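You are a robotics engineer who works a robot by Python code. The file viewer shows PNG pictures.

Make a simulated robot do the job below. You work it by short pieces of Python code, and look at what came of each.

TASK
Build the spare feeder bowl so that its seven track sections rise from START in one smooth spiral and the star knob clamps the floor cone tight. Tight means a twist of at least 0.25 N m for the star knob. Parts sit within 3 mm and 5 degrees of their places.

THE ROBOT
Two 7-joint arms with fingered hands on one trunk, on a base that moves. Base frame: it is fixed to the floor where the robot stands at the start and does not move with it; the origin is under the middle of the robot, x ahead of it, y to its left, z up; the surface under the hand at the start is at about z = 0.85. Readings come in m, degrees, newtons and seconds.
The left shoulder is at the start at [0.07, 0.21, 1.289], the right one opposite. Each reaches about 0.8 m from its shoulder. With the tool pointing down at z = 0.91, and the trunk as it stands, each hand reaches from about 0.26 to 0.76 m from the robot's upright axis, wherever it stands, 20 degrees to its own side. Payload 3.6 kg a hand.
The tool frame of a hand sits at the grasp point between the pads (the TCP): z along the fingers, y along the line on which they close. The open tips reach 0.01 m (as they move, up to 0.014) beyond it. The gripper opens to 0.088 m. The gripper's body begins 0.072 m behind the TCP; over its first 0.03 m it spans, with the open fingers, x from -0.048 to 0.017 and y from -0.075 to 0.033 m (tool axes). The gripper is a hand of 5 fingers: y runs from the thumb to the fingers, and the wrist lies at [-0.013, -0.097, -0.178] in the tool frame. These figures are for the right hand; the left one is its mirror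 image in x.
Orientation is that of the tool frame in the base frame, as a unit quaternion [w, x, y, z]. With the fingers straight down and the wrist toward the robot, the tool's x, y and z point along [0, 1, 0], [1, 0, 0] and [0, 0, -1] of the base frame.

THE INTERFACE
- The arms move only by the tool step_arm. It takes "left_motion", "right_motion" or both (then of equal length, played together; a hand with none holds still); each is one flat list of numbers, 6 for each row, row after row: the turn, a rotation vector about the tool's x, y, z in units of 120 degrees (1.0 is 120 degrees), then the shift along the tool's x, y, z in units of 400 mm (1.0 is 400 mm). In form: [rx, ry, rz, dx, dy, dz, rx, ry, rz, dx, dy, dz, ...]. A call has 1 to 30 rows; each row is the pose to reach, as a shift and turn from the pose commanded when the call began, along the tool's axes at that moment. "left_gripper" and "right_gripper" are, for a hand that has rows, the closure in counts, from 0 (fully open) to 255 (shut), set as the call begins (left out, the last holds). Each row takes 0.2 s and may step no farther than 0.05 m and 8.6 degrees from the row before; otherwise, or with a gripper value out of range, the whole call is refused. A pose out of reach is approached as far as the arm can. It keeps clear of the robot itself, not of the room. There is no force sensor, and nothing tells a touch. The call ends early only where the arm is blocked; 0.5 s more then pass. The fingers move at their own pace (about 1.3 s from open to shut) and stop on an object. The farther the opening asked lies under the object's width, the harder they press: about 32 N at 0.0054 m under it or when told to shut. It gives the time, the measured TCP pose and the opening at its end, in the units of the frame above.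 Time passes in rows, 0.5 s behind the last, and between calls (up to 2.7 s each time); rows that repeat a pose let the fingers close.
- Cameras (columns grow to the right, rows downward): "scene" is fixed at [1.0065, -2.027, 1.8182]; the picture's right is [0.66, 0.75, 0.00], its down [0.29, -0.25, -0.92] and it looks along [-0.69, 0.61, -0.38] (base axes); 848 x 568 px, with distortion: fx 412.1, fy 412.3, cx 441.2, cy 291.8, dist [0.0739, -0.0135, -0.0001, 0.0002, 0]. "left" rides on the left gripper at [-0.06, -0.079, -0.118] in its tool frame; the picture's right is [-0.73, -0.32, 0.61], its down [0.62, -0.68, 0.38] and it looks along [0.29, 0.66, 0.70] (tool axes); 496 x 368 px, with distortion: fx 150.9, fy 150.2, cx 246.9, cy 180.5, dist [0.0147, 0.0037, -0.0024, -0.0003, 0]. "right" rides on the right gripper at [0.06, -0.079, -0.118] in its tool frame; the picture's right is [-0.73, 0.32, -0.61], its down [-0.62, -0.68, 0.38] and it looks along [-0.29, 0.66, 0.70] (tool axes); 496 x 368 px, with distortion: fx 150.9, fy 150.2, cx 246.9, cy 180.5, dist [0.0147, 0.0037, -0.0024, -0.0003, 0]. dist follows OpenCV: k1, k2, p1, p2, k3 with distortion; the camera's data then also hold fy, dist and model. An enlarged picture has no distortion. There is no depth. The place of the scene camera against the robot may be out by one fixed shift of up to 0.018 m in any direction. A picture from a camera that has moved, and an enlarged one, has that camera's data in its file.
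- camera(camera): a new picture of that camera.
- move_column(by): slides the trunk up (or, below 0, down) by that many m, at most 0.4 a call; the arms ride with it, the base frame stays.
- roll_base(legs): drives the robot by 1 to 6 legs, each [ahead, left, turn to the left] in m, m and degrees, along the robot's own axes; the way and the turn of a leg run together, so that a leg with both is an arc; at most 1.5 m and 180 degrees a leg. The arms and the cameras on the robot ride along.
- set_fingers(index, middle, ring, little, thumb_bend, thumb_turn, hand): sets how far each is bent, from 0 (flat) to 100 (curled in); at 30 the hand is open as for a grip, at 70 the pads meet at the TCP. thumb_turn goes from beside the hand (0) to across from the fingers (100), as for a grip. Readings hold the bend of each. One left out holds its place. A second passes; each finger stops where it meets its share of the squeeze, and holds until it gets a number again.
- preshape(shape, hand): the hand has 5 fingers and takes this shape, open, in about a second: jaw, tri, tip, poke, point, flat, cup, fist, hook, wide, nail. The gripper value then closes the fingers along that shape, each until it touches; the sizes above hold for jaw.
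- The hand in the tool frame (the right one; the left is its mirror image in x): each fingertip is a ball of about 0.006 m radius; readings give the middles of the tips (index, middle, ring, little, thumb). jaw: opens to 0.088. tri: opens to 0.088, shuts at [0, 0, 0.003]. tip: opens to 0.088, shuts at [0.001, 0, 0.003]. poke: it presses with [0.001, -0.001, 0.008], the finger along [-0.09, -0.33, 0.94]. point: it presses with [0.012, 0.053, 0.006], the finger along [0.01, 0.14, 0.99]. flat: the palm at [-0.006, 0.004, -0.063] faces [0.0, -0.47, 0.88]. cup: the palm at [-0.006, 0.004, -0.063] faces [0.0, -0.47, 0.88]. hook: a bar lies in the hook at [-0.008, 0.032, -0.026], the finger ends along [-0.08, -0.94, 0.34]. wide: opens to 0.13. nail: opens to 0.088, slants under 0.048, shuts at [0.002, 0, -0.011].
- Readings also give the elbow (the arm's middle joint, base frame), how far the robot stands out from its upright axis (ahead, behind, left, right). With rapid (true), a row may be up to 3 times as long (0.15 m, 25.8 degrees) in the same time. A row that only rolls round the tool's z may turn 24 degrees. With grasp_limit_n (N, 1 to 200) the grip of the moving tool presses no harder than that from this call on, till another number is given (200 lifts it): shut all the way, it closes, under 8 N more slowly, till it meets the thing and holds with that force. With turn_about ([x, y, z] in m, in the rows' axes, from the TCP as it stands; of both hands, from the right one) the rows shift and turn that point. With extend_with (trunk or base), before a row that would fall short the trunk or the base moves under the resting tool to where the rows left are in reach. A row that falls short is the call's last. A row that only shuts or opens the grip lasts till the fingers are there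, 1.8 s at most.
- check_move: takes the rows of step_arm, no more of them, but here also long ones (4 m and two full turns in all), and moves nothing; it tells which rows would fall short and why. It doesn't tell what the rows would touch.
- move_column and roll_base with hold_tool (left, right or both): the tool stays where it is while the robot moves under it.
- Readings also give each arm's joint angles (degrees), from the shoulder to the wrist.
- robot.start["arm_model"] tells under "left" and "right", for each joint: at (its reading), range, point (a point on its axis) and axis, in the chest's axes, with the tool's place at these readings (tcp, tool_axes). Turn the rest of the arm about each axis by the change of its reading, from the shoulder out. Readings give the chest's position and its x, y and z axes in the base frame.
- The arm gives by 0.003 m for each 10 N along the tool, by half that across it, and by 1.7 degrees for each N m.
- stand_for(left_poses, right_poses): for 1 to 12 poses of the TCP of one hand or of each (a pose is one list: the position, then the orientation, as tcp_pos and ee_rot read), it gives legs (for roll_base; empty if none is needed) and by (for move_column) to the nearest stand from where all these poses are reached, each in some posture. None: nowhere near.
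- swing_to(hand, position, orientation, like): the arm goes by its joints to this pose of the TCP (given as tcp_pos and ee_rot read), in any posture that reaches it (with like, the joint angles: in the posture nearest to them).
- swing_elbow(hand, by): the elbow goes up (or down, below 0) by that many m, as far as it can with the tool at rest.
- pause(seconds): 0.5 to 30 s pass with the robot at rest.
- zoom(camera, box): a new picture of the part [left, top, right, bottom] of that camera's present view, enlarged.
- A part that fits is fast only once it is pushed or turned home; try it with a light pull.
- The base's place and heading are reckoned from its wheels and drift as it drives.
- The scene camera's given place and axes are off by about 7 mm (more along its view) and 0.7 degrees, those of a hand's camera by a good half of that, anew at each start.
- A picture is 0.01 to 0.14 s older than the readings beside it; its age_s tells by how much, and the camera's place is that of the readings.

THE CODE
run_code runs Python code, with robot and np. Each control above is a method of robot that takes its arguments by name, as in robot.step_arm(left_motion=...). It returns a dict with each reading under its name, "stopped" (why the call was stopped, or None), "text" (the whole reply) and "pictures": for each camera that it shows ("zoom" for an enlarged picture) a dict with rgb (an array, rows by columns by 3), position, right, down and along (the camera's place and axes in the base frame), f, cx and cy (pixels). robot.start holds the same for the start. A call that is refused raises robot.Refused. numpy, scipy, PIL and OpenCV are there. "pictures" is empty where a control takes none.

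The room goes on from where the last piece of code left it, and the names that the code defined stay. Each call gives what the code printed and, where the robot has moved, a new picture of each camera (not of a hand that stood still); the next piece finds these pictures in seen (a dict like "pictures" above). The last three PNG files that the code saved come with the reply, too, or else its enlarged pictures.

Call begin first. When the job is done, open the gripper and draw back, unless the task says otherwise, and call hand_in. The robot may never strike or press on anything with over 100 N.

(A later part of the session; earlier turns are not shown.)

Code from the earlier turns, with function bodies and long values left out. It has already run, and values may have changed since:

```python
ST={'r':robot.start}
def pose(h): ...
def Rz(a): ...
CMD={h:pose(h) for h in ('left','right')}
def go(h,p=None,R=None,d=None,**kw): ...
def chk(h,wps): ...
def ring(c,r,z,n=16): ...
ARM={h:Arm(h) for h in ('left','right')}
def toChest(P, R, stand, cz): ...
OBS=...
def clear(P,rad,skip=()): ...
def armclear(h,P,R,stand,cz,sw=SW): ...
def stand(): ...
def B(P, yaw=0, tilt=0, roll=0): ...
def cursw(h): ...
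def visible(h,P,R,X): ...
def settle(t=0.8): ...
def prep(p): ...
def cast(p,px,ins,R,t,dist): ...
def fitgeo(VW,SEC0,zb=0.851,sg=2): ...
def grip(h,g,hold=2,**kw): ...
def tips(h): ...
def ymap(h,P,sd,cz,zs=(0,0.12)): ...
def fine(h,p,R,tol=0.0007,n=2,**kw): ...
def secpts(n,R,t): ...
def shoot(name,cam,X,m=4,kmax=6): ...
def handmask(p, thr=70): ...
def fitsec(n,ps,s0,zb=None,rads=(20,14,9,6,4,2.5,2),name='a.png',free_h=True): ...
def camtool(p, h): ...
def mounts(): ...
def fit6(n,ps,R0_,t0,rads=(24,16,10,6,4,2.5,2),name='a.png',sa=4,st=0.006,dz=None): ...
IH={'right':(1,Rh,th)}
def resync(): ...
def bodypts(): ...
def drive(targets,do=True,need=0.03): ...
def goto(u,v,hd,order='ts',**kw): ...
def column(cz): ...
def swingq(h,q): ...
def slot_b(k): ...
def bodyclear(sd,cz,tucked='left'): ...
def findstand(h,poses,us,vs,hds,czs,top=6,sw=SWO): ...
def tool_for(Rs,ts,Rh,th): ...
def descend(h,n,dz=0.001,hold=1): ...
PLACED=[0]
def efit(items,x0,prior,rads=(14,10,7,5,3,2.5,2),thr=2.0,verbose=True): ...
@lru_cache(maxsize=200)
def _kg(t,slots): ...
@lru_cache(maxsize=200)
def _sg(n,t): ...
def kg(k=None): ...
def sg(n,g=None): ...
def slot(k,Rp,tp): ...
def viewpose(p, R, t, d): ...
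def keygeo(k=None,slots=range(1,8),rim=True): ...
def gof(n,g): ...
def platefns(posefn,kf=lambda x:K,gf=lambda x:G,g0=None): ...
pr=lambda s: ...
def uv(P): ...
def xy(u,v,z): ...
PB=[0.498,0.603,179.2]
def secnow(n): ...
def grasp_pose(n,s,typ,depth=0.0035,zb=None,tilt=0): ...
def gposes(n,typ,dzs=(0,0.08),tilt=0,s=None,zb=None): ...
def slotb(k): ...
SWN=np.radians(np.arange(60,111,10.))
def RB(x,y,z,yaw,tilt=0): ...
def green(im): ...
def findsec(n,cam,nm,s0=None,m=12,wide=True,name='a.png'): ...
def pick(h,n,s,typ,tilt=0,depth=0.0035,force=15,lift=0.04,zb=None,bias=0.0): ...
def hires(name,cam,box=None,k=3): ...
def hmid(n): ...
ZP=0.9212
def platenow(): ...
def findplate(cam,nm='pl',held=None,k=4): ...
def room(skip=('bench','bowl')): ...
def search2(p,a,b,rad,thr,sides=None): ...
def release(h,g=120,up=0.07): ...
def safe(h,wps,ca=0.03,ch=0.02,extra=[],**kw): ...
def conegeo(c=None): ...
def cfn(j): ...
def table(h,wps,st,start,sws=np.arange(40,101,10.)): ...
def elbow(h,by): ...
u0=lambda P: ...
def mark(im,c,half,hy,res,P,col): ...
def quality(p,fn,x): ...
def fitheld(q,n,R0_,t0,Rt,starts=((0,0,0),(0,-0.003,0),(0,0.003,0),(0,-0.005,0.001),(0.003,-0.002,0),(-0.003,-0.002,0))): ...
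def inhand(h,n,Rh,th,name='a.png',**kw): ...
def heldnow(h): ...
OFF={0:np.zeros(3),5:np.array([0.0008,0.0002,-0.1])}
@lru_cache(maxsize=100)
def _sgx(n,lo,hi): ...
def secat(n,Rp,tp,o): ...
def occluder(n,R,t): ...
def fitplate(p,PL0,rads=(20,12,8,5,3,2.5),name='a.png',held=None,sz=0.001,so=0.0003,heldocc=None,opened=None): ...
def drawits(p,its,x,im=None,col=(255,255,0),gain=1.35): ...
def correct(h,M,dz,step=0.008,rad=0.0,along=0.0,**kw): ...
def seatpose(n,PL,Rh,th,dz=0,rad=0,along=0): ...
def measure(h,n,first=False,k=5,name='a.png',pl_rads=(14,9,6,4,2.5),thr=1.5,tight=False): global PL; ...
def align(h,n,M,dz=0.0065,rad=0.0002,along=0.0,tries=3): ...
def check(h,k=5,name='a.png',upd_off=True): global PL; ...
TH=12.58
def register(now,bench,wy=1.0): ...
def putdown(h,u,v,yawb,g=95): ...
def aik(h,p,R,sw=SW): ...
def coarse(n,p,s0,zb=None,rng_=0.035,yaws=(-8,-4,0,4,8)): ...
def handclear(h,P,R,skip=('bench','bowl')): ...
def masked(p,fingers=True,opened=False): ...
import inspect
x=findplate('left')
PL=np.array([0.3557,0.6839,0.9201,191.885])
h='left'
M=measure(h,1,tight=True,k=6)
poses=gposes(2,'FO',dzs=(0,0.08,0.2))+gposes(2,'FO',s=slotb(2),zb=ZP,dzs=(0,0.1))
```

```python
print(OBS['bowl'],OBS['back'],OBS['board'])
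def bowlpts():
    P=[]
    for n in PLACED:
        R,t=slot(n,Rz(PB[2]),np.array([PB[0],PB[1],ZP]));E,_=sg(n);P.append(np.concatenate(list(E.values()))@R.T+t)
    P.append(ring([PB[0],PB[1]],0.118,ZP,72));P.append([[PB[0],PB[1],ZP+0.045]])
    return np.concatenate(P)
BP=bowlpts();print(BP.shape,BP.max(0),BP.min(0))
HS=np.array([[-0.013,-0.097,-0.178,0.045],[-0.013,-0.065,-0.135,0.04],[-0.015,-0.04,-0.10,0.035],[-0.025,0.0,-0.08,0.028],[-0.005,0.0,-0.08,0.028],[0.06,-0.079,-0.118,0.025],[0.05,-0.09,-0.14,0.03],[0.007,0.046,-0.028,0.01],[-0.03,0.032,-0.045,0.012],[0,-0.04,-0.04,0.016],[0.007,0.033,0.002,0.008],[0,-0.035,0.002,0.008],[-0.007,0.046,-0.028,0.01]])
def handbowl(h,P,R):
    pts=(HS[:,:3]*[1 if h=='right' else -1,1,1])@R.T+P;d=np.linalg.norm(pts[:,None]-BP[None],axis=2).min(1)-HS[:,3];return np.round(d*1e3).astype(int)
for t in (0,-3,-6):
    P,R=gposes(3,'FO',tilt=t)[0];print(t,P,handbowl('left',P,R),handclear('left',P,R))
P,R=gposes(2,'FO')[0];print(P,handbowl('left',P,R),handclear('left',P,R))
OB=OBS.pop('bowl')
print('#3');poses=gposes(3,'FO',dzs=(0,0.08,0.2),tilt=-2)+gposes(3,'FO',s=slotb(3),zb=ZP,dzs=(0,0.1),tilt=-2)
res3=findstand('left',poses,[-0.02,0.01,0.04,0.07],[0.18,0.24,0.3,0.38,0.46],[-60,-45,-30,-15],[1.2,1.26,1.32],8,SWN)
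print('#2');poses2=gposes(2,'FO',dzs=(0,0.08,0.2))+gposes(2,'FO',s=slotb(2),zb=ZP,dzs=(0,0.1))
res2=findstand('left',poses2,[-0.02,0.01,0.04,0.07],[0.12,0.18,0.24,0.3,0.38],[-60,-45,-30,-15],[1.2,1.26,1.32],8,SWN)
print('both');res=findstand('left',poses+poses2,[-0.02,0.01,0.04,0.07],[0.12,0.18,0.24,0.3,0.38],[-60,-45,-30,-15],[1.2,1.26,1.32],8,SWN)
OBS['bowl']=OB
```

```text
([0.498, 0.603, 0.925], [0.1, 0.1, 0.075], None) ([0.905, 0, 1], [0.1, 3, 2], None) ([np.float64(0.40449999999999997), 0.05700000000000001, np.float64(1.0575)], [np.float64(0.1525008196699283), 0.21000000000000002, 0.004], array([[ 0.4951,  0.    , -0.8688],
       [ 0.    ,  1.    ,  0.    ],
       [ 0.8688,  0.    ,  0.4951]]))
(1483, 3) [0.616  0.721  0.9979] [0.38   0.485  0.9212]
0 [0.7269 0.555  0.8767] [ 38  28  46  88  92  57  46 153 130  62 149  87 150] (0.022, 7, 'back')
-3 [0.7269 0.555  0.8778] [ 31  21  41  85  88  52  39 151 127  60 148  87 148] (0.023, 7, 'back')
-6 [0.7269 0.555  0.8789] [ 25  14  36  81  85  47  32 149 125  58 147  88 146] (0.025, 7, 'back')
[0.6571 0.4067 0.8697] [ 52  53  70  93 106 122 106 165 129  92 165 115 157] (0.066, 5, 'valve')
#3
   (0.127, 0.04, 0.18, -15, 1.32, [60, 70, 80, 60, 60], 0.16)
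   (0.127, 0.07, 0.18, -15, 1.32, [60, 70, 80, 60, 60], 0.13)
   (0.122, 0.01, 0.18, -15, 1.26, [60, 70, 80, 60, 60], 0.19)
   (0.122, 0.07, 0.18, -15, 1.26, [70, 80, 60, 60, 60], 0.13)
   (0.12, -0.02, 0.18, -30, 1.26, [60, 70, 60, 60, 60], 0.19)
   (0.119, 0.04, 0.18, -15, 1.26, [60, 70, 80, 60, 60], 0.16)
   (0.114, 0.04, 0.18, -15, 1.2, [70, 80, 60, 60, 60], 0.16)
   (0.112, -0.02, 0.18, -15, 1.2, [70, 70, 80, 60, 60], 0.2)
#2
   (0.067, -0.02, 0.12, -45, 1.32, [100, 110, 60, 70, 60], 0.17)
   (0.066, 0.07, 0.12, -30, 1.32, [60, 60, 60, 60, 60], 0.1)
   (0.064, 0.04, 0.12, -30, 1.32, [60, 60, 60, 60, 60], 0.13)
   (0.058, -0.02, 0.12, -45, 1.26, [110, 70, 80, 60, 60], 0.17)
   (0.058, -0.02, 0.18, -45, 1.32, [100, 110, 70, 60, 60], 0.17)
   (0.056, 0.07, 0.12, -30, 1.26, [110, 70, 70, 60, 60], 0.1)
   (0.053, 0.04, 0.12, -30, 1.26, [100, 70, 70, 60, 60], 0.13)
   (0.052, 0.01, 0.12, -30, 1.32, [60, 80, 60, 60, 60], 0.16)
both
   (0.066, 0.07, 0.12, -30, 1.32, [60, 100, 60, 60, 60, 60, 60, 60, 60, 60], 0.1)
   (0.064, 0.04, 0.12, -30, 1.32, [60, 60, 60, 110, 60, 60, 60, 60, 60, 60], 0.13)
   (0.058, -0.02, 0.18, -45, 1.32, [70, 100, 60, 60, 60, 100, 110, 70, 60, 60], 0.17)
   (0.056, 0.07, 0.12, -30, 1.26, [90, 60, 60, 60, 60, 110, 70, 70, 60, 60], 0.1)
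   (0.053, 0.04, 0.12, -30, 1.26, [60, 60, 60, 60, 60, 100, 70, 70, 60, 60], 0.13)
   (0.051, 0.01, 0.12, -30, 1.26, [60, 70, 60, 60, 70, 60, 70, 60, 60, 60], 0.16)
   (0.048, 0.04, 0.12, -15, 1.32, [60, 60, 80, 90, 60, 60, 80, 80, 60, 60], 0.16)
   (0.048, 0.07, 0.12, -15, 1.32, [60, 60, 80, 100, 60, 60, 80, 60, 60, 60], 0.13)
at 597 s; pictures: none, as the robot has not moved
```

```python
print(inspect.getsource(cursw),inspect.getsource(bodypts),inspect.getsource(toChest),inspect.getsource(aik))
column(1.32)
p,R=CMD[h];safe(h,[(p+[0,0,0.05],R)])
print(ST['r']['left_joint angles'],uv(pose(h)[0]))
OB=OBS.pop('bowl')
res=findstand('left',poses+poses2,[-0.02,0.0,0.02,0.04],[0.12,0.15,0.18],[-45,-38,-30],[1.29,1.32,1.35],10,SWN)
OBS['bowl']=OB
```

```text
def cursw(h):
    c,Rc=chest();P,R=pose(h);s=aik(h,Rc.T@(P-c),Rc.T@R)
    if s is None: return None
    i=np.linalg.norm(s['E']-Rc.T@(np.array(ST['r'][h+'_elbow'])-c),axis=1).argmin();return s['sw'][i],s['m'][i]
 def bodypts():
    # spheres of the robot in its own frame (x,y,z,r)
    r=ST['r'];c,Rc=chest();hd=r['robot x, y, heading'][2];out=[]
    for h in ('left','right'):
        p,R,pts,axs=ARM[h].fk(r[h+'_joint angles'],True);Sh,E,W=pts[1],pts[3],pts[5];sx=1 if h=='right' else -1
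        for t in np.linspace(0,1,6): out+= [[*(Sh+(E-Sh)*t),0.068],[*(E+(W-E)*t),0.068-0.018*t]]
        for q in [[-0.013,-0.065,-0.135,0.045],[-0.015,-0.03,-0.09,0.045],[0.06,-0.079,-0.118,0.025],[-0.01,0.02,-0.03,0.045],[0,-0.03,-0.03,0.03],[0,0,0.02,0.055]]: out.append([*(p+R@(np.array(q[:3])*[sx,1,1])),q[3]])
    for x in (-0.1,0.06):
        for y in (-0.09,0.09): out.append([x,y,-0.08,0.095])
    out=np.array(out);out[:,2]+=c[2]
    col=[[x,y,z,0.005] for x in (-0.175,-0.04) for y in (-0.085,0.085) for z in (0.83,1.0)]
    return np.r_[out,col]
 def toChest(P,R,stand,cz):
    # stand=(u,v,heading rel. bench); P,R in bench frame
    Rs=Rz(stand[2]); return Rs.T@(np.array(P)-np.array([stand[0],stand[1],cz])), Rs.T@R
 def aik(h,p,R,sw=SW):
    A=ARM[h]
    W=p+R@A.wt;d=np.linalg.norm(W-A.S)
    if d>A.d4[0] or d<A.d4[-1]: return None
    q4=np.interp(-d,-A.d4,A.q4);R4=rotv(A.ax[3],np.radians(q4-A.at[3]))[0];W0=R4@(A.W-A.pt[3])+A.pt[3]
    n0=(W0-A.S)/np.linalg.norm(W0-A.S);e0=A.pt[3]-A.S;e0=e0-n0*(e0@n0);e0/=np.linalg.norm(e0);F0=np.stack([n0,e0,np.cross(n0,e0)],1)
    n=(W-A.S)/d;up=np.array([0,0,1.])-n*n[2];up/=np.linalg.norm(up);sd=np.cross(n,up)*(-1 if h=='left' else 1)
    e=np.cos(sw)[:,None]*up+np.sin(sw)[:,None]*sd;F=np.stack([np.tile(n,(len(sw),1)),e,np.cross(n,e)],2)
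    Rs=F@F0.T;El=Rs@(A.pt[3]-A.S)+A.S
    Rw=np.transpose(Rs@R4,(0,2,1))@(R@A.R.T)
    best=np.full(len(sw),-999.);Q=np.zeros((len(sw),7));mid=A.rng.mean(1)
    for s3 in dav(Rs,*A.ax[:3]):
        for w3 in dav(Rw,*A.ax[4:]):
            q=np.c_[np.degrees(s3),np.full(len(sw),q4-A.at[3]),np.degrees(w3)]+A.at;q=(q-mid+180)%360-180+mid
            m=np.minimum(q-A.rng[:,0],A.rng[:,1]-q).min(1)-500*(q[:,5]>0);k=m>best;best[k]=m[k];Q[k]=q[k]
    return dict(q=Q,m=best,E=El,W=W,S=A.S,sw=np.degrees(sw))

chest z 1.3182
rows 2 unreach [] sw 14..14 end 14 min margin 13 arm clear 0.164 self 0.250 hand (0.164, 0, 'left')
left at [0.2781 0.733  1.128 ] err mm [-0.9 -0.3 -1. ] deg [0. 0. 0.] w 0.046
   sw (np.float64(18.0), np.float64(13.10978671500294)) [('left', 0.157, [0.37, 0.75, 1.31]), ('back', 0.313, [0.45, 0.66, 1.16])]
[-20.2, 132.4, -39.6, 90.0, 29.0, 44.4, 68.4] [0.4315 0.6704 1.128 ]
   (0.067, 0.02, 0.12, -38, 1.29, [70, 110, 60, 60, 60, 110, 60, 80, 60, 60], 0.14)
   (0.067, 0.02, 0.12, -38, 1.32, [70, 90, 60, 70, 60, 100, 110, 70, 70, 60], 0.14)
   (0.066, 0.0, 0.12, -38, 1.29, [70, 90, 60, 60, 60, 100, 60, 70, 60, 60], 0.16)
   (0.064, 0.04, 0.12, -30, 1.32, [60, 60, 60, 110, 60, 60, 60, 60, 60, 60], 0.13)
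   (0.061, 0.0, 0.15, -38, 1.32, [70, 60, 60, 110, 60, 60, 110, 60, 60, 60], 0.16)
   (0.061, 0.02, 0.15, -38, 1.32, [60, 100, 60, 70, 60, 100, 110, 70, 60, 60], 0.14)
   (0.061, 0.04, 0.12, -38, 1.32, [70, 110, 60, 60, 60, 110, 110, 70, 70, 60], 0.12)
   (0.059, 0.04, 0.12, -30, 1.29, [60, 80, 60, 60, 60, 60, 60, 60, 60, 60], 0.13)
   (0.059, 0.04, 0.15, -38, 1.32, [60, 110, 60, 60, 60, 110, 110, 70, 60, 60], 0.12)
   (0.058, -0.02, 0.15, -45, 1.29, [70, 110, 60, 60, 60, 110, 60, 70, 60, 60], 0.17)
at 600 s; pictures: scene, right, left
```

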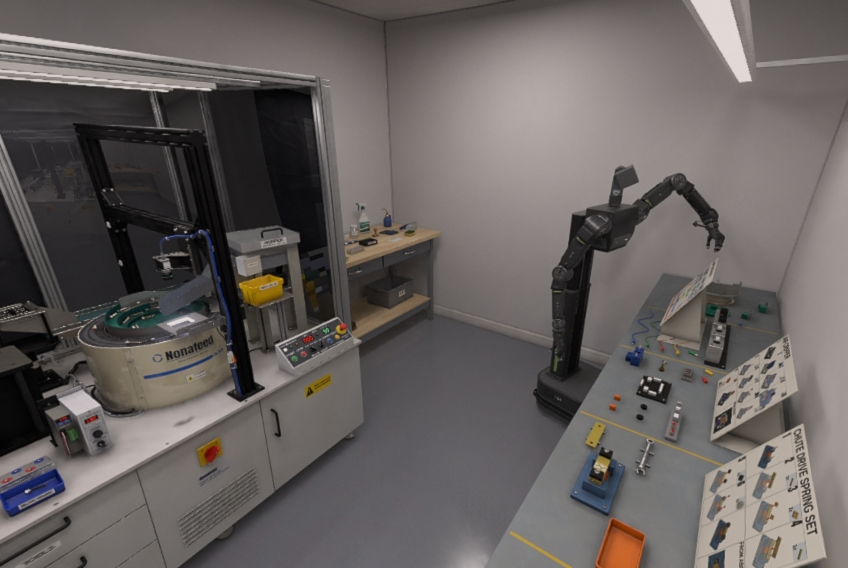

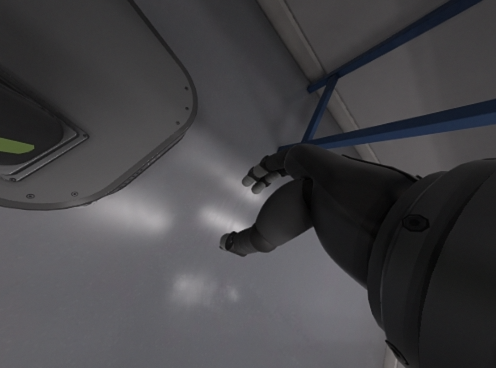

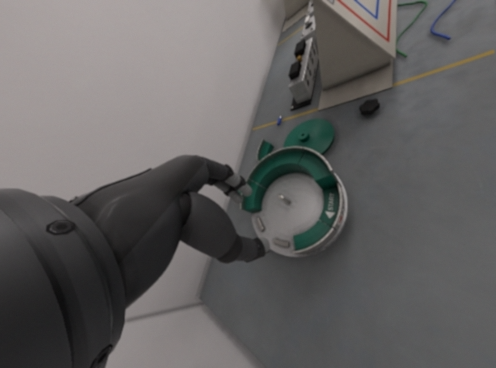

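```python
src=inspect.getsource(aik).replace("500*(q[:,5]>0)","500*(q[:,5]*WB[h]<0)")
WB={'left':1,'right':-1}
exec(src)
print(cursw(h))
def qtab(h,poses,sd,cz,sws=(40,55,70,85,100)):
    for P,R in poses:
        s=armclear(h,P,R,sd,cz,np.radians(sws))
        print(np.round(P,2),'-' if s is None else ' | '.join('%d: m%d c%d %s'%(a,m,c*1e3,' '.join(str(int(v)) for v in q)) for a,m,q,c in zip(np.round(s['sw']),s['m'],s['q'],s['c'])))
OB=OBS.pop('bowl')
for wb in (1,-1):
    WB['left']=wb;print(wb)
    res=findstand('left',poses+poses2,[-0.02,0.02,0.05],[0.1,0.15,0.2,0.26],[-45,-30,-15],[1.26,1.32,1.38],5,SWN)
    qtab('left',poses+poses2,(0.02,0.13,-35),1.32,(55,70,85))
OBS['bowl']=OB;WB['left']=1
```

```text
(np.float64(18.0), np.float64(14.5951275828333))
1
   (0.04, 0.05, 0.15, -30, 1.26, [60, 60, 70, 60, 60, 90, 70, 60, 60, 60], 0.12)
   (0.033, 0.02, 0.1, -45, 1.26, [80, 60, 60, 60, 60, 60, 60, 70, 60, 60], 0.13)
   (0.033, 0.02, 0.2, -45, 1.38, [60, 60, 60, 100, 60, 100, 100, 70, 80, 60], 0.13)
   (0.032, 0.05, 0.15, -30, 1.38, [60, 60, 60, 90, 70, 100, 100, 70, 90, 60], 0.12)
   (0.031, 0.02, 0.2, -30, 1.32, [60, 60, 60, 60, 60, 100, 90, 60, 60, 60], 0.15)
[0.73 0.56 0.88] 55: m29 c136 17 72 -58 35 -36 17 142 | 70: m20 c136 7 69 -34 35 -59 20 151 | 85: m16 c136 2 65 -16 35 -77 25 155
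[0.73 0.56 0.96] 55: m1 c136 -31 86 -7 55 -61 17 170 | 70: m-5 c136 -32 79 6 55 -80 24 177 | 85: m-6 c136 -27 72 14 55 -94 31 178
[0.73 0.56 1.08] 55: m-7 c136 31 103 -66 68 -64 25 -179 | 70: m-2 c136 68 101 -89 68 -81 33 -174 | 85: m-2 c136 105 103 -113 68 -93 42 -174
[0.57 0.67 0.95] 55: m18 c224 87 116 -128 81 -137 29 -94 | 70: m16 c223 101 122 -130 81 -136 36 -107 | 85: m17 c221 114 129 -128 81 -139 43 -119
[0.57 0.67 1.05] 55: m23 c226 64 123 -103 91 -121 33 -104 | 70: m20 c226 82 126 -106 91 -124 43 -114 | 85: m17 c226 98 129 -108 91 -128 51 -123
[0.66 0.41 0.87] 55: m11 c138 -14 82 -32 82 -152 15 -102 | 70: m25 c138 -29 73 -5 82 -138 21 -128 | 85: m26 c138 -29 63 5 82 -133 28 -145
[0.66 0.41 0.95] 55: m26 c138 55 97 -97 94 -137 19 -112 | 70: m5 c140 110 103 -141 94 -129 27 -132 | 85: m16 c140 -49 67 29 94 -128 36 -145
[0.66 0.41 1.07] 55: m34 c146 30 112 -64 104 -109 24 -132 | 70: m31 c146 63 109 -85 104 -111 35 -140 | 85: m24 c146 97 110 -108 104 -114 46 -147
[0.5  0.7  0.94] 55: m16 c222 88 116 -130 82 -127 56 -64 | 70: m15 c222 102 122 -131 82 -135 64 -71 | 85: m10 c221 115 128 -130 82 -143 70 -80
[0.5  0.7  1.04] 55: m19 c226 64 123 -103 92 -118 61 -69 | 70: m10 c226 82 126 -107 92 -125 70 -76 | 85: m1 c226 99 129 -109 92 -134 79 -83
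-1
   (0.063, 0.05, 0.1, -30, 1.32, [70, 60, 60, 110, 60, 60, 60, 60, 60, 60], 0.12)
   (0.062, 0.05, 0.1, -30, 1.26, [60, 60, 60, 60, 60, 110, 70, 80, 60, 60], 0.12)
   (0.059, 0.02, 0.1, -30, 1.26, [70, 70, 60, 60, 60, 80, 70, 70, 60, 60], 0.15)
   (0.056, 0.05, 0.1, -15, 1.32, [60, 60, 80, 90, 60, 60, 80, 80, 70, 60], 0.15)
   (0.052, 0.05, 0.15, -30, 1.32, [60, 70, 60, 110, 60, 60, 60, 60, 60, 60], 0.12)
[0.73 0.56 0.88] 55: m20 c136 17 72 -58 35 143 -17 -37 | 70: m33 c136 7 69 -34 35 120 -20 -28 | 85: m33 c136 2 65 -16 35 102 -25 -24
[0.73 0.56 0.96] 55: m34 c136 -31 86 -7 55 118 -17 -9 | 70: m33 c136 -32 79 6 55 99 -24 -2 | 85: m38 c136 -27 72 14 55 85 -31 -1
[0.73 0.56 1.08] 55: m43 c136 31 103 -66 68 115 -25 0 | 70: m45 c136 68 101 -89 68 98 -33 5 | 85: m33 c136 105 103 -113 68 86 -42 5
[0.57 0.67 0.95] 55: m18 c224 87 116 -128 81 42 -29 85 | 70: m16 c223 101 122 -130 81 43 -36 72 | 85: m17 c221 114 129 -128 81 40 -43 60
[0.57 0.67 1.05] 55: m23 c226 64 123 -103 91 58 -33 75 | 70: m20 c226 82 126 -106 91 55 -43 65 | 85: m17 c226 98 129 -108 91 51 -51 56
[0.66 0.41 0.87] 55: m51 c138 -14 82 -32 82 27 -15 77 | 70: m36 c138 -29 73 -5 82 41 -21 51 | 85: m36 c138 -29 63 5 82 46 -28 34
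[0.66 0.41 0.95] 55: m49 c138 55 97 -97 94 42 -19 67 | 70: m5 c140 110 103 -141 94 50 -27 47 | 85: m16 c140 -49 67 29 94 51 -36 34
[0.66 0.41 1.07] 55: m34 c146 30 112 -64 104 70 -24 47 | 70: m37 c146 63 109 -85 104 68 -35 39 | 85: m34 c146 97 110 -108 104 65 -46 32
[0.5  0.7  0.94] 55: m16 c222 88 116 -130 82 52 -56 115 | 70: m15 c222 102 122 -131 82 44 -64 108 | 85: m10 c221 115 128 -130 82 36 -70 99
[0.5  0.7  1.04] 55: m19 c226 64 123 -103 92 61 -61 110 | 70: m10 c226 82 126 -107 92 54 -70 103 | 85: m1 c226 99 129 -109 92 45 -79 96
at 600 s; pictures: none, as the robot has not moved
```

```python
def simswing(h,q1,n=21):
    q0=np.array(ST['r'][h+'_joint angles']);sd,cz=stand();Rs=Rz(sd[2]);o=np.array([sd[0],sd[1],cz]);out=[]
    for t in np.linspace(0,1,n):
        p,R,pts,axs=ARM[h].fk(q0+(np.array(q1)-q0)*t,True);P=Rs@p+o;Rb=Rs@R;S,E,W=[Rs@pts[i]+o for i in (1,3,5)]
        X=np.array([S+(E-S)*a for a in np.linspace(0,1,6)]+[E+(W-E)*a for a in np.linspace(0,1,6)])
        out.append((P,clear(X,np.full(12,0.065)).min(),handclear(h,P,Rb,())[0]))
    Ps=np.array([a[0] for a in out]);print('tcp range',Ps.min(0),Ps.max(0),'arm clear %.3f hand clear %.3f'%(min(a[1] for a in out),min(a[2] for a in out)))
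WB['left']=-1
p,R=RB(0.27,0.55,1.15,20)
s=armclear(h,uv(p),Rz(-TH)@R,*stand(),np.radians([45,55,65,75]))
for i in range(4): print(s['sw'][i],np.round(s['q'][i]),s['m'][i],s['c'][i]);simswing(h,s['q'][i])
```

```text
45.0 [ 34. 138. -71. 123. 110. -15.   8.] 8.638248840209485 0.18684392910907477
tcp range [0.3001 0.6727 1.1295] [0.4476 0.76   1.1936] arm clear 0.141 hand clear 0.119
55.0 [ 45. 136. -74. 123.  99. -23.  14.] 11.229016215788448 0.18684392910907477
tcp range [0.3001 0.6727 1.1295] [0.4479 0.7689 1.2013] arm clear 0.139 hand clear 0.119
65.0 [ 57. 134. -77. 123.  93. -32.  16.] 13.40622738412992 0.17568501084783408
tcp range [0.3002 0.6727 1.1295] [0.4492 0.7816 1.2109] arm clear 0.134 hand clear 0.119
75.0 [ 69. 132. -81. 123.  88. -41.  16.] 15.053522181061481 0.16666907203892214
tcp range [0.3002 0.6727 1.1295] [0.4507 0.7969 1.2211] arm clear 0.129 hand clear 0.119
at 600 s; pictures: none, as the robot has not moved
```

```python
p,R=RB(0.35,0.58,1.125,20)
s=armclear(h,uv(p),Rz(-TH)@R,*stand(),np.radians([65]));print(np.round(s['q'][0]),s['m'],s['c']);simswing(h,s['q'][0])
swingq(h,s['q'][0]);print(cursw(h),room())
drive([(stand()[0][0],stand()[0][1],-33),(0.025,0.125,-33)],do=False)
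```

```text
[ 48. 117. -69. 108.  89. -32.  21.] [29.6367] [0.1536]
tcp range [0.3852 0.6727 1.125 ] [0.462  0.784  1.1807] arm clear 0.125 hand clear 0.118
left [46.7, 118.2, -68.9, 109.0, 89.6, -31.3, 21.2] [0.2213 0.7821 1.1241] [0.401, 0.267, 0.638, 0.364]
(np.float64(63.0), np.float64(29.053079203983714)) [('left', 0.152, [0.01, 0.74, 1.41]), ('leg', 0.282, [0.38, 0.73, 1.11])]
legs [[0.0, 0.0, -18.205], [0.18, -0.046, 0.0]] least room (0.051, 'bowl', [0.56, 0.5, 1.11], [-0.04, 0.2, -33.0])
at 603 s; pictures: scene, left
```

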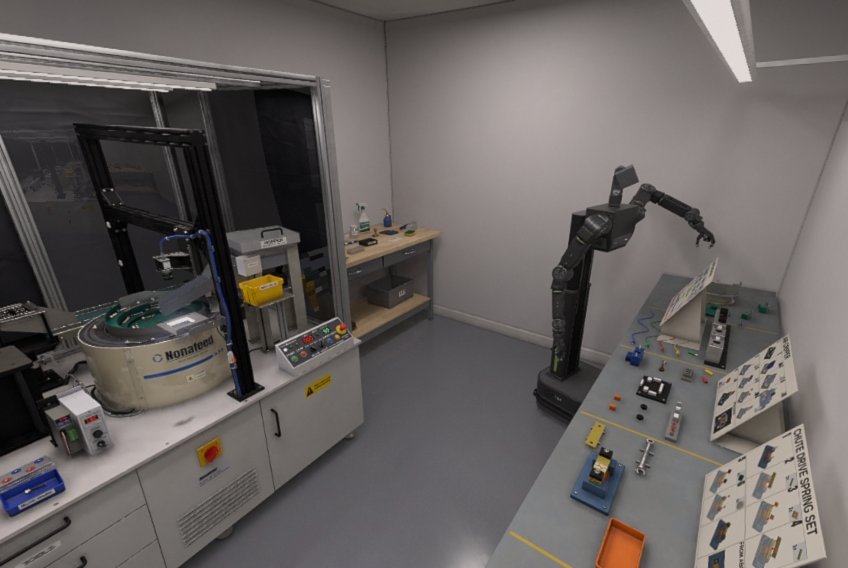

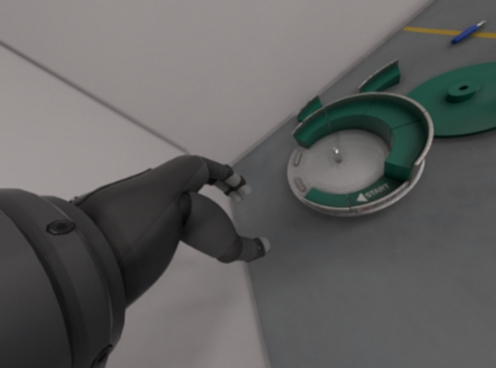

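```python
drive([(stand()[0][0],stand()[0][1],-33),(0.025,0.125,-33)])
print(uv(pose(h)[0]),room())
safe(h,[B([0.6,0.62,1.10],10)],step=0.03)
x=findplate(h);PL=x[:4].copy()
```

```text
legs [[0.0, 0.0, -18.205], [0.18, -0.046, 0.0]] least room (0.051, 'bowl', [0.56, 0.5, 1.11], [-0.04, 0.2, -33.0])
stand [  0.024   0.126 -32.595] 1.32
[0.6312 0.4281 1.1245] [('back', 0.11, [0.65, 0.43, 1.16]), ('board', 0.118, [0.54, 0.39, 1.24])]
rows 7 unreach [] sw 63..63 end 63 min margin 24 arm clear 0.204 self 0.282 hand (0.122, 12, 'back')
left at [0.4528 0.7194 1.1007] err mm [-0.7 -0.9  0.7] deg [0.06 0.1  0.09] w 0.046
   sw (np.float64(54.0), np.float64(23.81449876611225)) [('back', 0.144, [0.62, 0.63, 1.13]), ('support', 0.211, [0.12, 0.17, 1.24])]
  edges [(2, 35), (0, 74), (22, 91), (7, 76), (1, 109), (0, 120), (7, 122)] rms 0.51
plate [  0.394    0.7134   0.9218 202.6814] tilt [-0.    0.02] sd [0.27 0.22 0.47 0.27 0.1  0.1 ] {5: [0.9, 0.2, -0.1], 6: [0.1, -0.1, 0.2], 7: [0.8, -0.7, -0.1], 4: [0.4, 0.3, -1.2], 1: [0.1, -0.0, 0.0]}
Traceback (most recent call last):
  File "code144", line 4, in <module>
    x=findplate(h);PL=x[:4].copy()
  File "code58", line 54, in findplate
    x,_=fitplate(p,g,held=held);register([x[0],x[1],x[3]],PB);return x
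                                ~~~~~~~~^^^^^^^^^^^^^^^^^^^^^
  File "code94", line 6, in register
    assert np.linalg.norm(d)<0.04 and abs(da)<3,('map jump',d,da)
           ^^^^^^^^^^^^^^^^^^^^^^^^^^^^^^^^^^^^
AssertionError: ('map jump', array([0.0424, 0.0231]), np.float64(10.986354974122605))
at 609 s; pictures: scene, right, left, a.png
```

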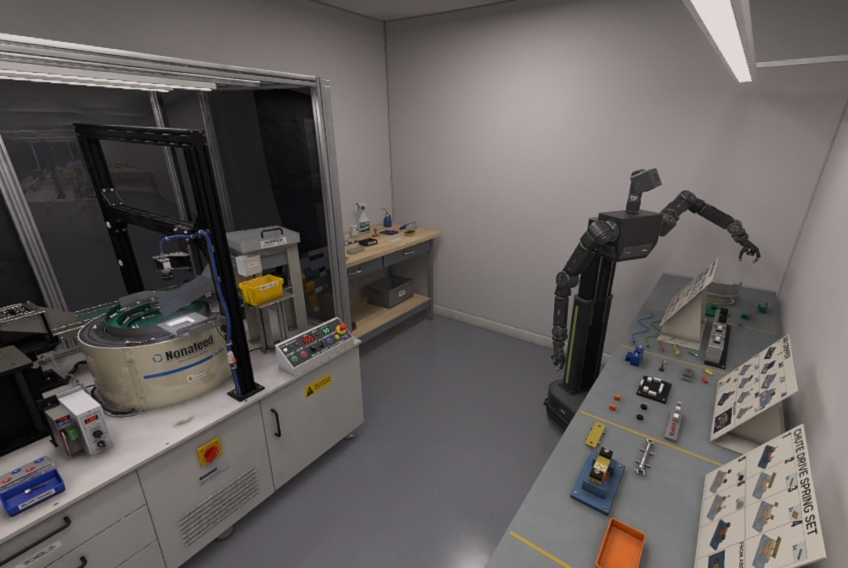

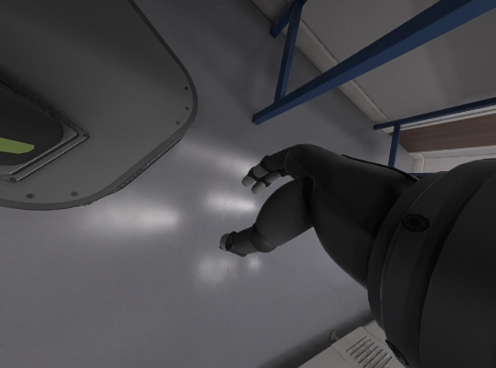

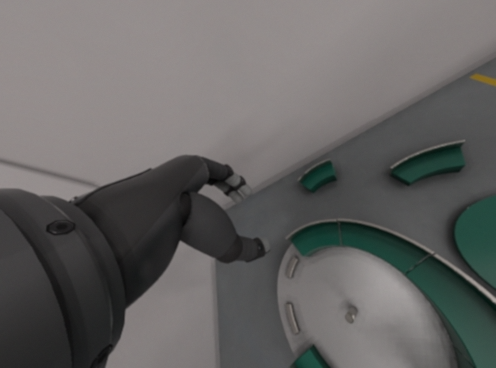

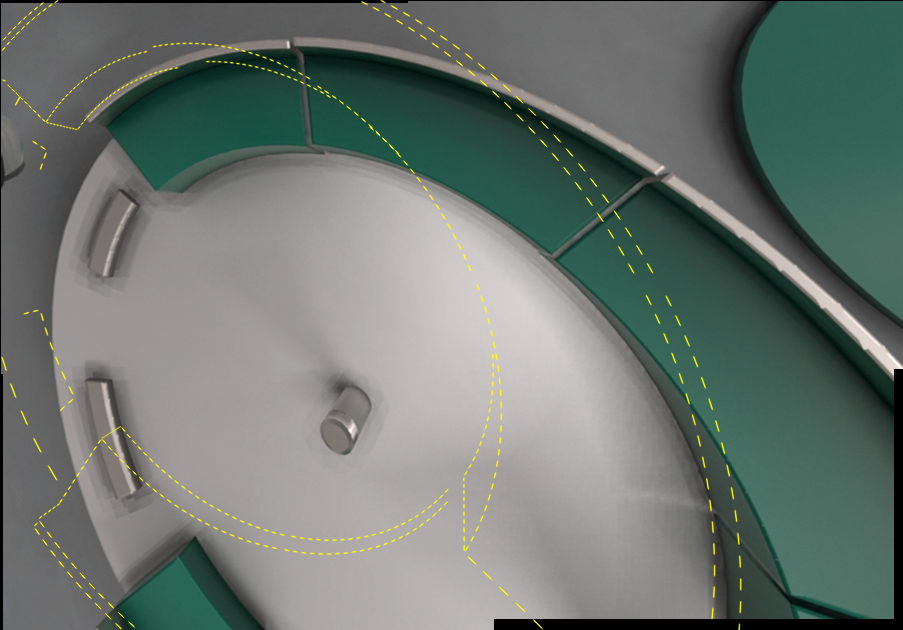

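```python
def refind(h,k=3,held=None,rads=(40,30,20,12,8,5,3,2.5)):
    global PL
    settle(0.6);g=platenow();P,R=pose(h);X=np.r_[ring(g,0.125,ZP,36),ring(g,0.115,ZP+0.05,36)];p=shoot('pl',h,X[visible(h,P,R,X)],m=5,kmax=k)
    x,_=fitplate(p,g,rads=rads,held=held);print('shift mm',np.round((x[:2]-g[:2])*1e3,1),'turn %.2f'%(x[3]-g[3]));register([x[0],x[1],x[3]],PB);PL=x[:4].copy()
refind(h)
```

```text
edges [(28, 34), (0, 92), (92, 96), (62, 95), (8, 115), (116, 120), (62, 146)] rms 0.42
plate [  0.3544   0.6815   0.921  191.3909] tilt [-0.13 -0.15] sd [0.12 0.1  0.25 0.09 0.07 0.09] {5: [0.7, 0.2, -0.1], 6: [0.3, -0.1, 0.2], 7: [0.7, -0.7, -0.1], 4: [0.6, 0.2, -1.2], 1: [0.3, 0.1, 0.1]}
shift mm [-3.2 -0.1] turn -0.30
map: O [-0.005 -0.013  0.   ] TH 12.19 stand [  0.03    0.124 -32.291]
at 609 s; pictures: scene, a.png
```

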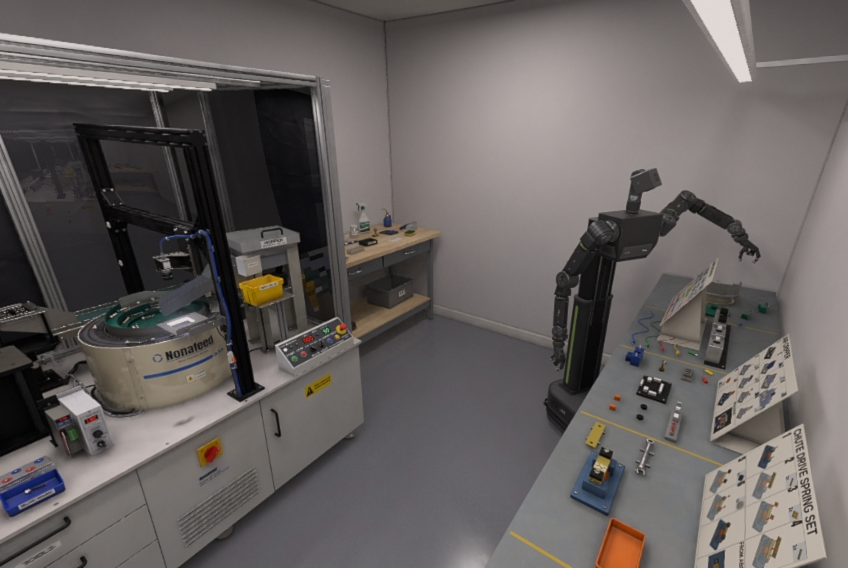

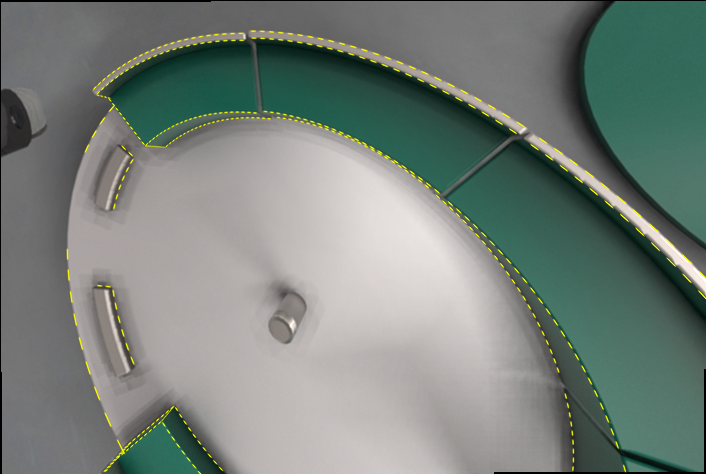

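```python
s3=secnow(3);gp,gR=grasp_pose(3,s3,'FO',tilt=-2,depth=0.0045)
OB=OBS.pop('bowl')
try:
    safe(h,[(gp+[0,0,0.2],gR),(gp+[0,0,0.09],gR)],ch=0.018,step=0.02,extra=[(gp,gR)],grip=115)
finally: OBS['bowl']=OB
print(ST['r']['left_joint angles'])
x3=findsec(3,h,'s3')
```

```text
rows 12 unreach [] sw 57..57 end 57 min margin 27 arm clear 0.137 self 0.291 hand (0.023, 7, 'back')
left at [0.5882 0.683  0.9657] err mm [-0.1  0.  -0.7] deg [0.21 0.06 0.03] w 0.0475
   sw (np.float64(54.0), np.float64(48.15636010252592)) [('back', 0.017, [0.74, 0.56, 1.0]), ('board', 0.185, [0.31, 0.41, 1.31])]
[47.3, 90.5, -89.2, 61.2, 116.4, -15.2, -3.8]
  edges [(161, 170)] rms 0.33
sec 3 [ 0.5902  0.6833 15.3996] uv [0.7288 0.5549] yaw_b 3.2 z 0.8514 dh -0.0 mm sd [0.06 0.07 0.07 0.28 0.17]
a.png cell 551 478
at 613 s; pictures: scene, left, a.png
```

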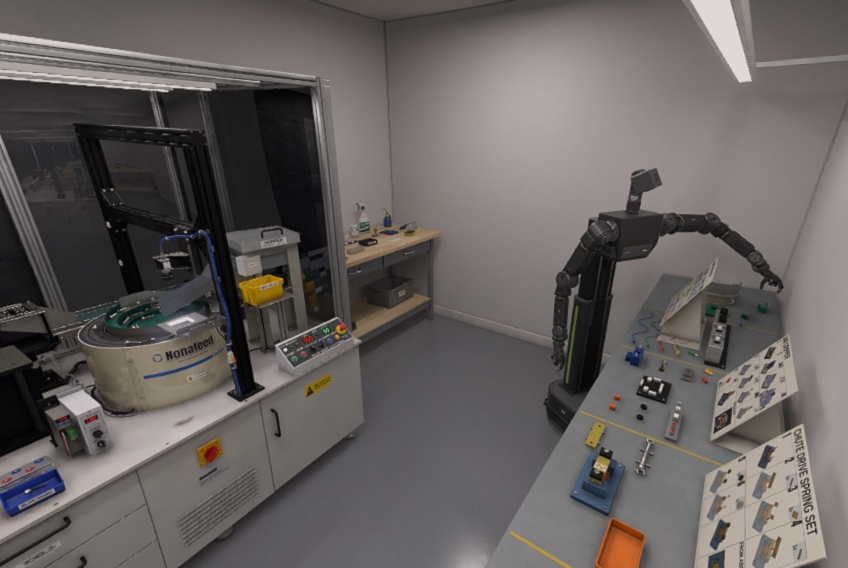

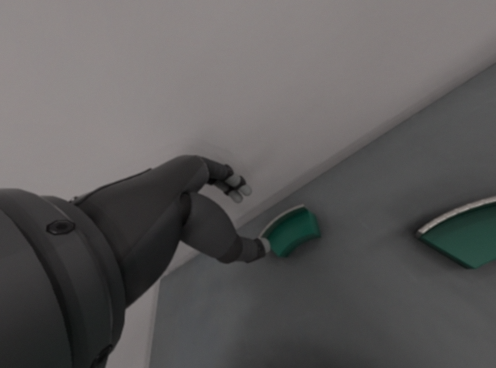

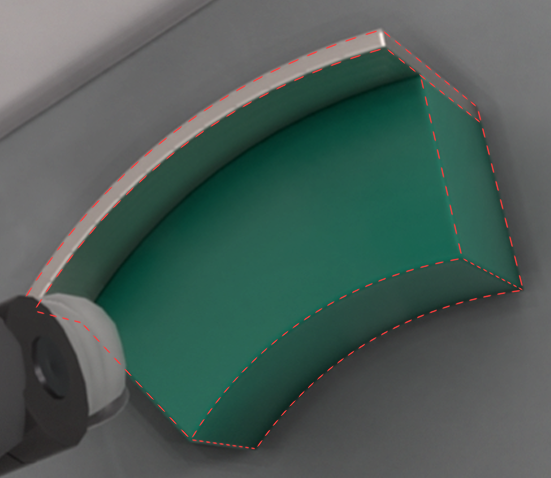

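```python
gp,gR=grasp_pose(3,x3,'FO',tilt=-2,depth=0.0045)
fine(h,gp+[0,0,0.04],gR,step=0.012,n=1);print(ST['r']['left_joint angles'],uv(ST['r']['left_elbow']))
x3=findsec(3,h,'s3',s0=x3[:3],wide=False)
gp,gR=grasp_pose(3,x3,'FO',tilt=-2,depth=0.0045);print(chk(h,[(gp,gR)]));print(handbowl(h,uv(gp),Rz(-TH)@gR))
```

```text
left at [0.5893 0.6814 0.9143] uv [0.7276 0.5533 0.9143] err mm [-0.1 -1.7 -2.1] deg [-0.29 -0.41 -0.2 ] sw (np.float64(45.0), np.float64(12.553987851180864)) w 0.0475
[36.2, 82.6, -84.2, 51.2, 143.8, -12.3, -29.2] [0.3982 0.4956 1.2667]
  edges [(141, 170)] rms 0.30
sec 3 [ 0.5899  0.6834 15.4677] uv [0.7286 0.5551] yaw_b 3.3 z 0.8510 dh -0.1 mm sd [0.08 0.07 0.06 0.27 0.15]
a.png cell 632 573
every row is in reach
left fingertips at the last pose, as now bent (base frame): [[0.619, 0.684, 0.874], [0.616, 0.697, 0.874], [0.576, 0.701, 0.923], [0.572, 0.71, 0.928], [0.559, 0.674, 0.872]]
[ 33  24  44  86  90  54  41 153 129  61 149  88 150]
at 617 s; pictures: scene, left, a.png
```

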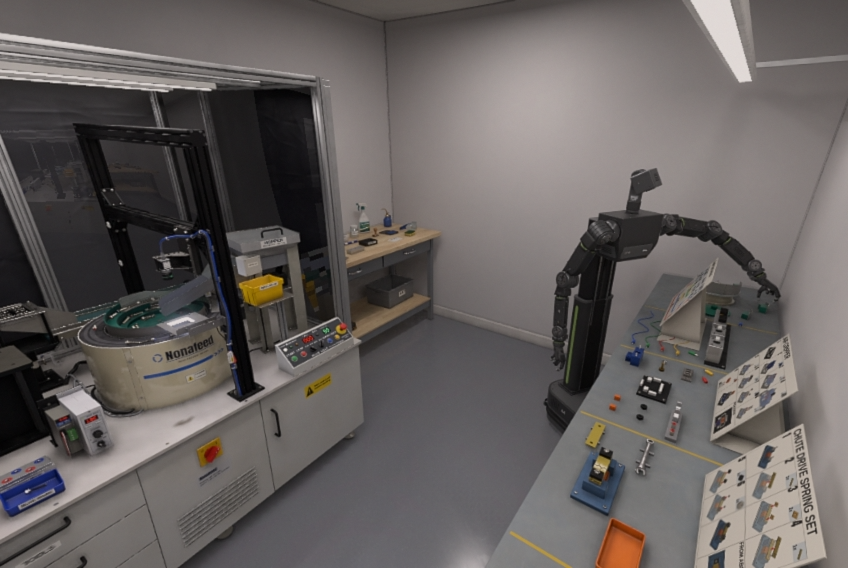

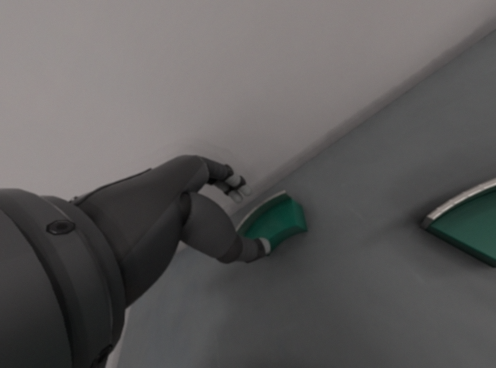

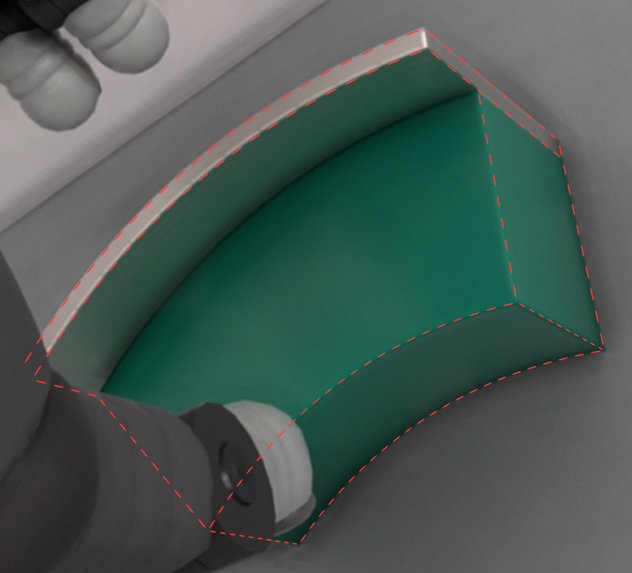

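```python
pick(h,3,x3,'FO',tilt=-2,depth=0.0045,force=18,lift=0.04);print(ST['r']['left_joint angles'])
```

```text
left at [0.5878 0.6812 0.876 ] uv [0.7261 0.5534 0.876 ] err mm [-1.3 -1.9 -0.4] deg [-0.2   0.09  0.06] sw (np.float64(48.00000000000001), np.float64(8.890402252587819)) w 0.0475
closed 0.0246 [ -7.8  17.3   2.9   6.7  18.3   3.   -0.1 -21.7   1.7]
left at [0.5884 0.6815 0.9143] err mm [-0.7 -1.  -1.7] deg [-0.12 -0.08 -0.09] w 0.0242
  quality 64
in hand t mm [ 0.9 -2.6 24.3] shift [ 0.9 -2.5 -1.2] turn (tool xyz) [-0.18 -0.9  -0.09] section tilt 0.95
[30.4, 81.8, -76.5, 50.4, 136.2, -13.1, -23.4]
at 625 s; pictures: scene, left, a.png
```

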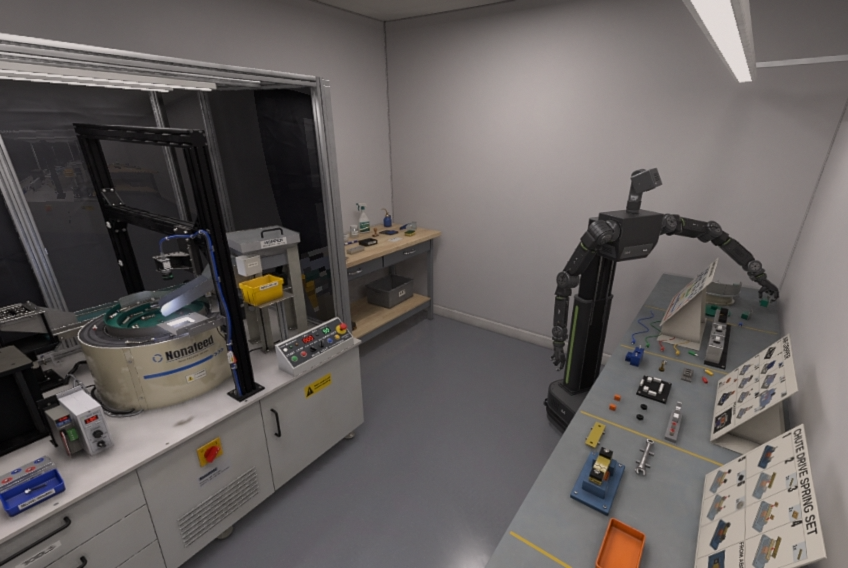

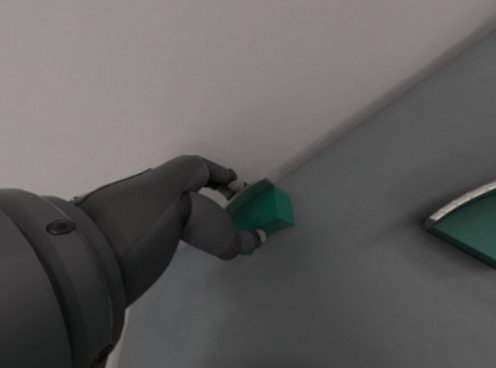

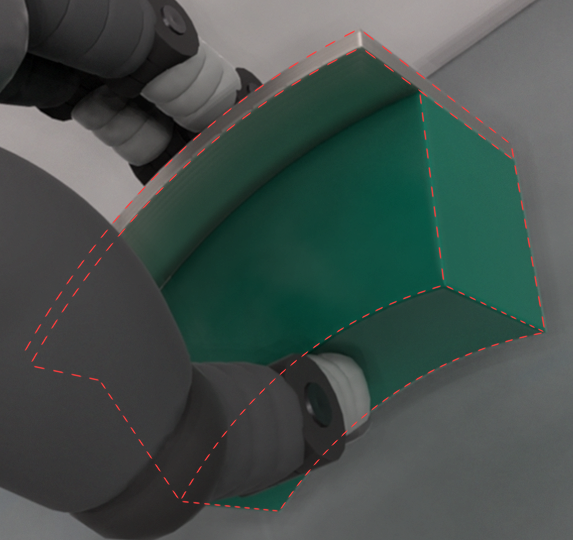

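```python
_,Rh,th=IH[h]
p1,R1=seatpose(3,PL,Rh,th,dz=0.09,along=0.004);p,R=CMD[h]
OB=OBS.pop('bowl')
try: safe(h,[([p[0],p[1],p1[2]],R),(p1,R1)],ch=0.018,step=0.022,astep=5,extra=[seatpose(3,PL,Rh,th)])
finally: OBS['bowl']=OB
print(ST['r']['left_joint angles'])
M=measure(h,3,first=True,pl_rads=(24,16,10,6,4,2.5))
```

```text
rows 15 unreach [] sw 48..48 end 48 min margin 21 arm clear 0.135 self 0.289 hand (0.022, 7, 'back')
left at [0.4047 0.7624 1.0355] err mm [-0.7 -0.8  0.2] deg [ 0.17 -0.04 -0.28] w 0.0242
   sw (np.float64(36.0), np.float64(28.3076375440927)) [('back', 0.187, [0.56, 0.67, 1.02]), ('support', 0.207, [0.13, 0.17, 1.24])]
[39.8, 119.4, -94.9, 92.2, 53.0, -23.2, 93.4]
  quality 66
piece moved in hand mm [-0.2 -0.1 -0.4] deg [-0.8  0.4 -0.7] sd [0.05 0.1  0.22 0.17 0.17 0.09]
  edges [(30, 31), (0, 90), (64, 96), (7, 96), (0, 118), (117, 120), (119, 146)] rms 0.33
plate [  0.3552   0.6825   0.9215 191.3995] tilt [-0.2  0. ] sd [0.1  0.09 0.15 0.07 0.07 0.05] {5: [0.6, 0.2, 0.0], 6: [0.2, -0.1, 0.1], 7: [0.8, -0.7, -0.2], 4: [0.4, 0.4, -0.9], 1: [0.3, -0.2, -0.5]}
>>> OFF its place: radial -0.84 along 4.72 up 89.91 mm turn [ 0.6  -0.99  0.51]
at 630 s; pictures: scene, left, a.png
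```

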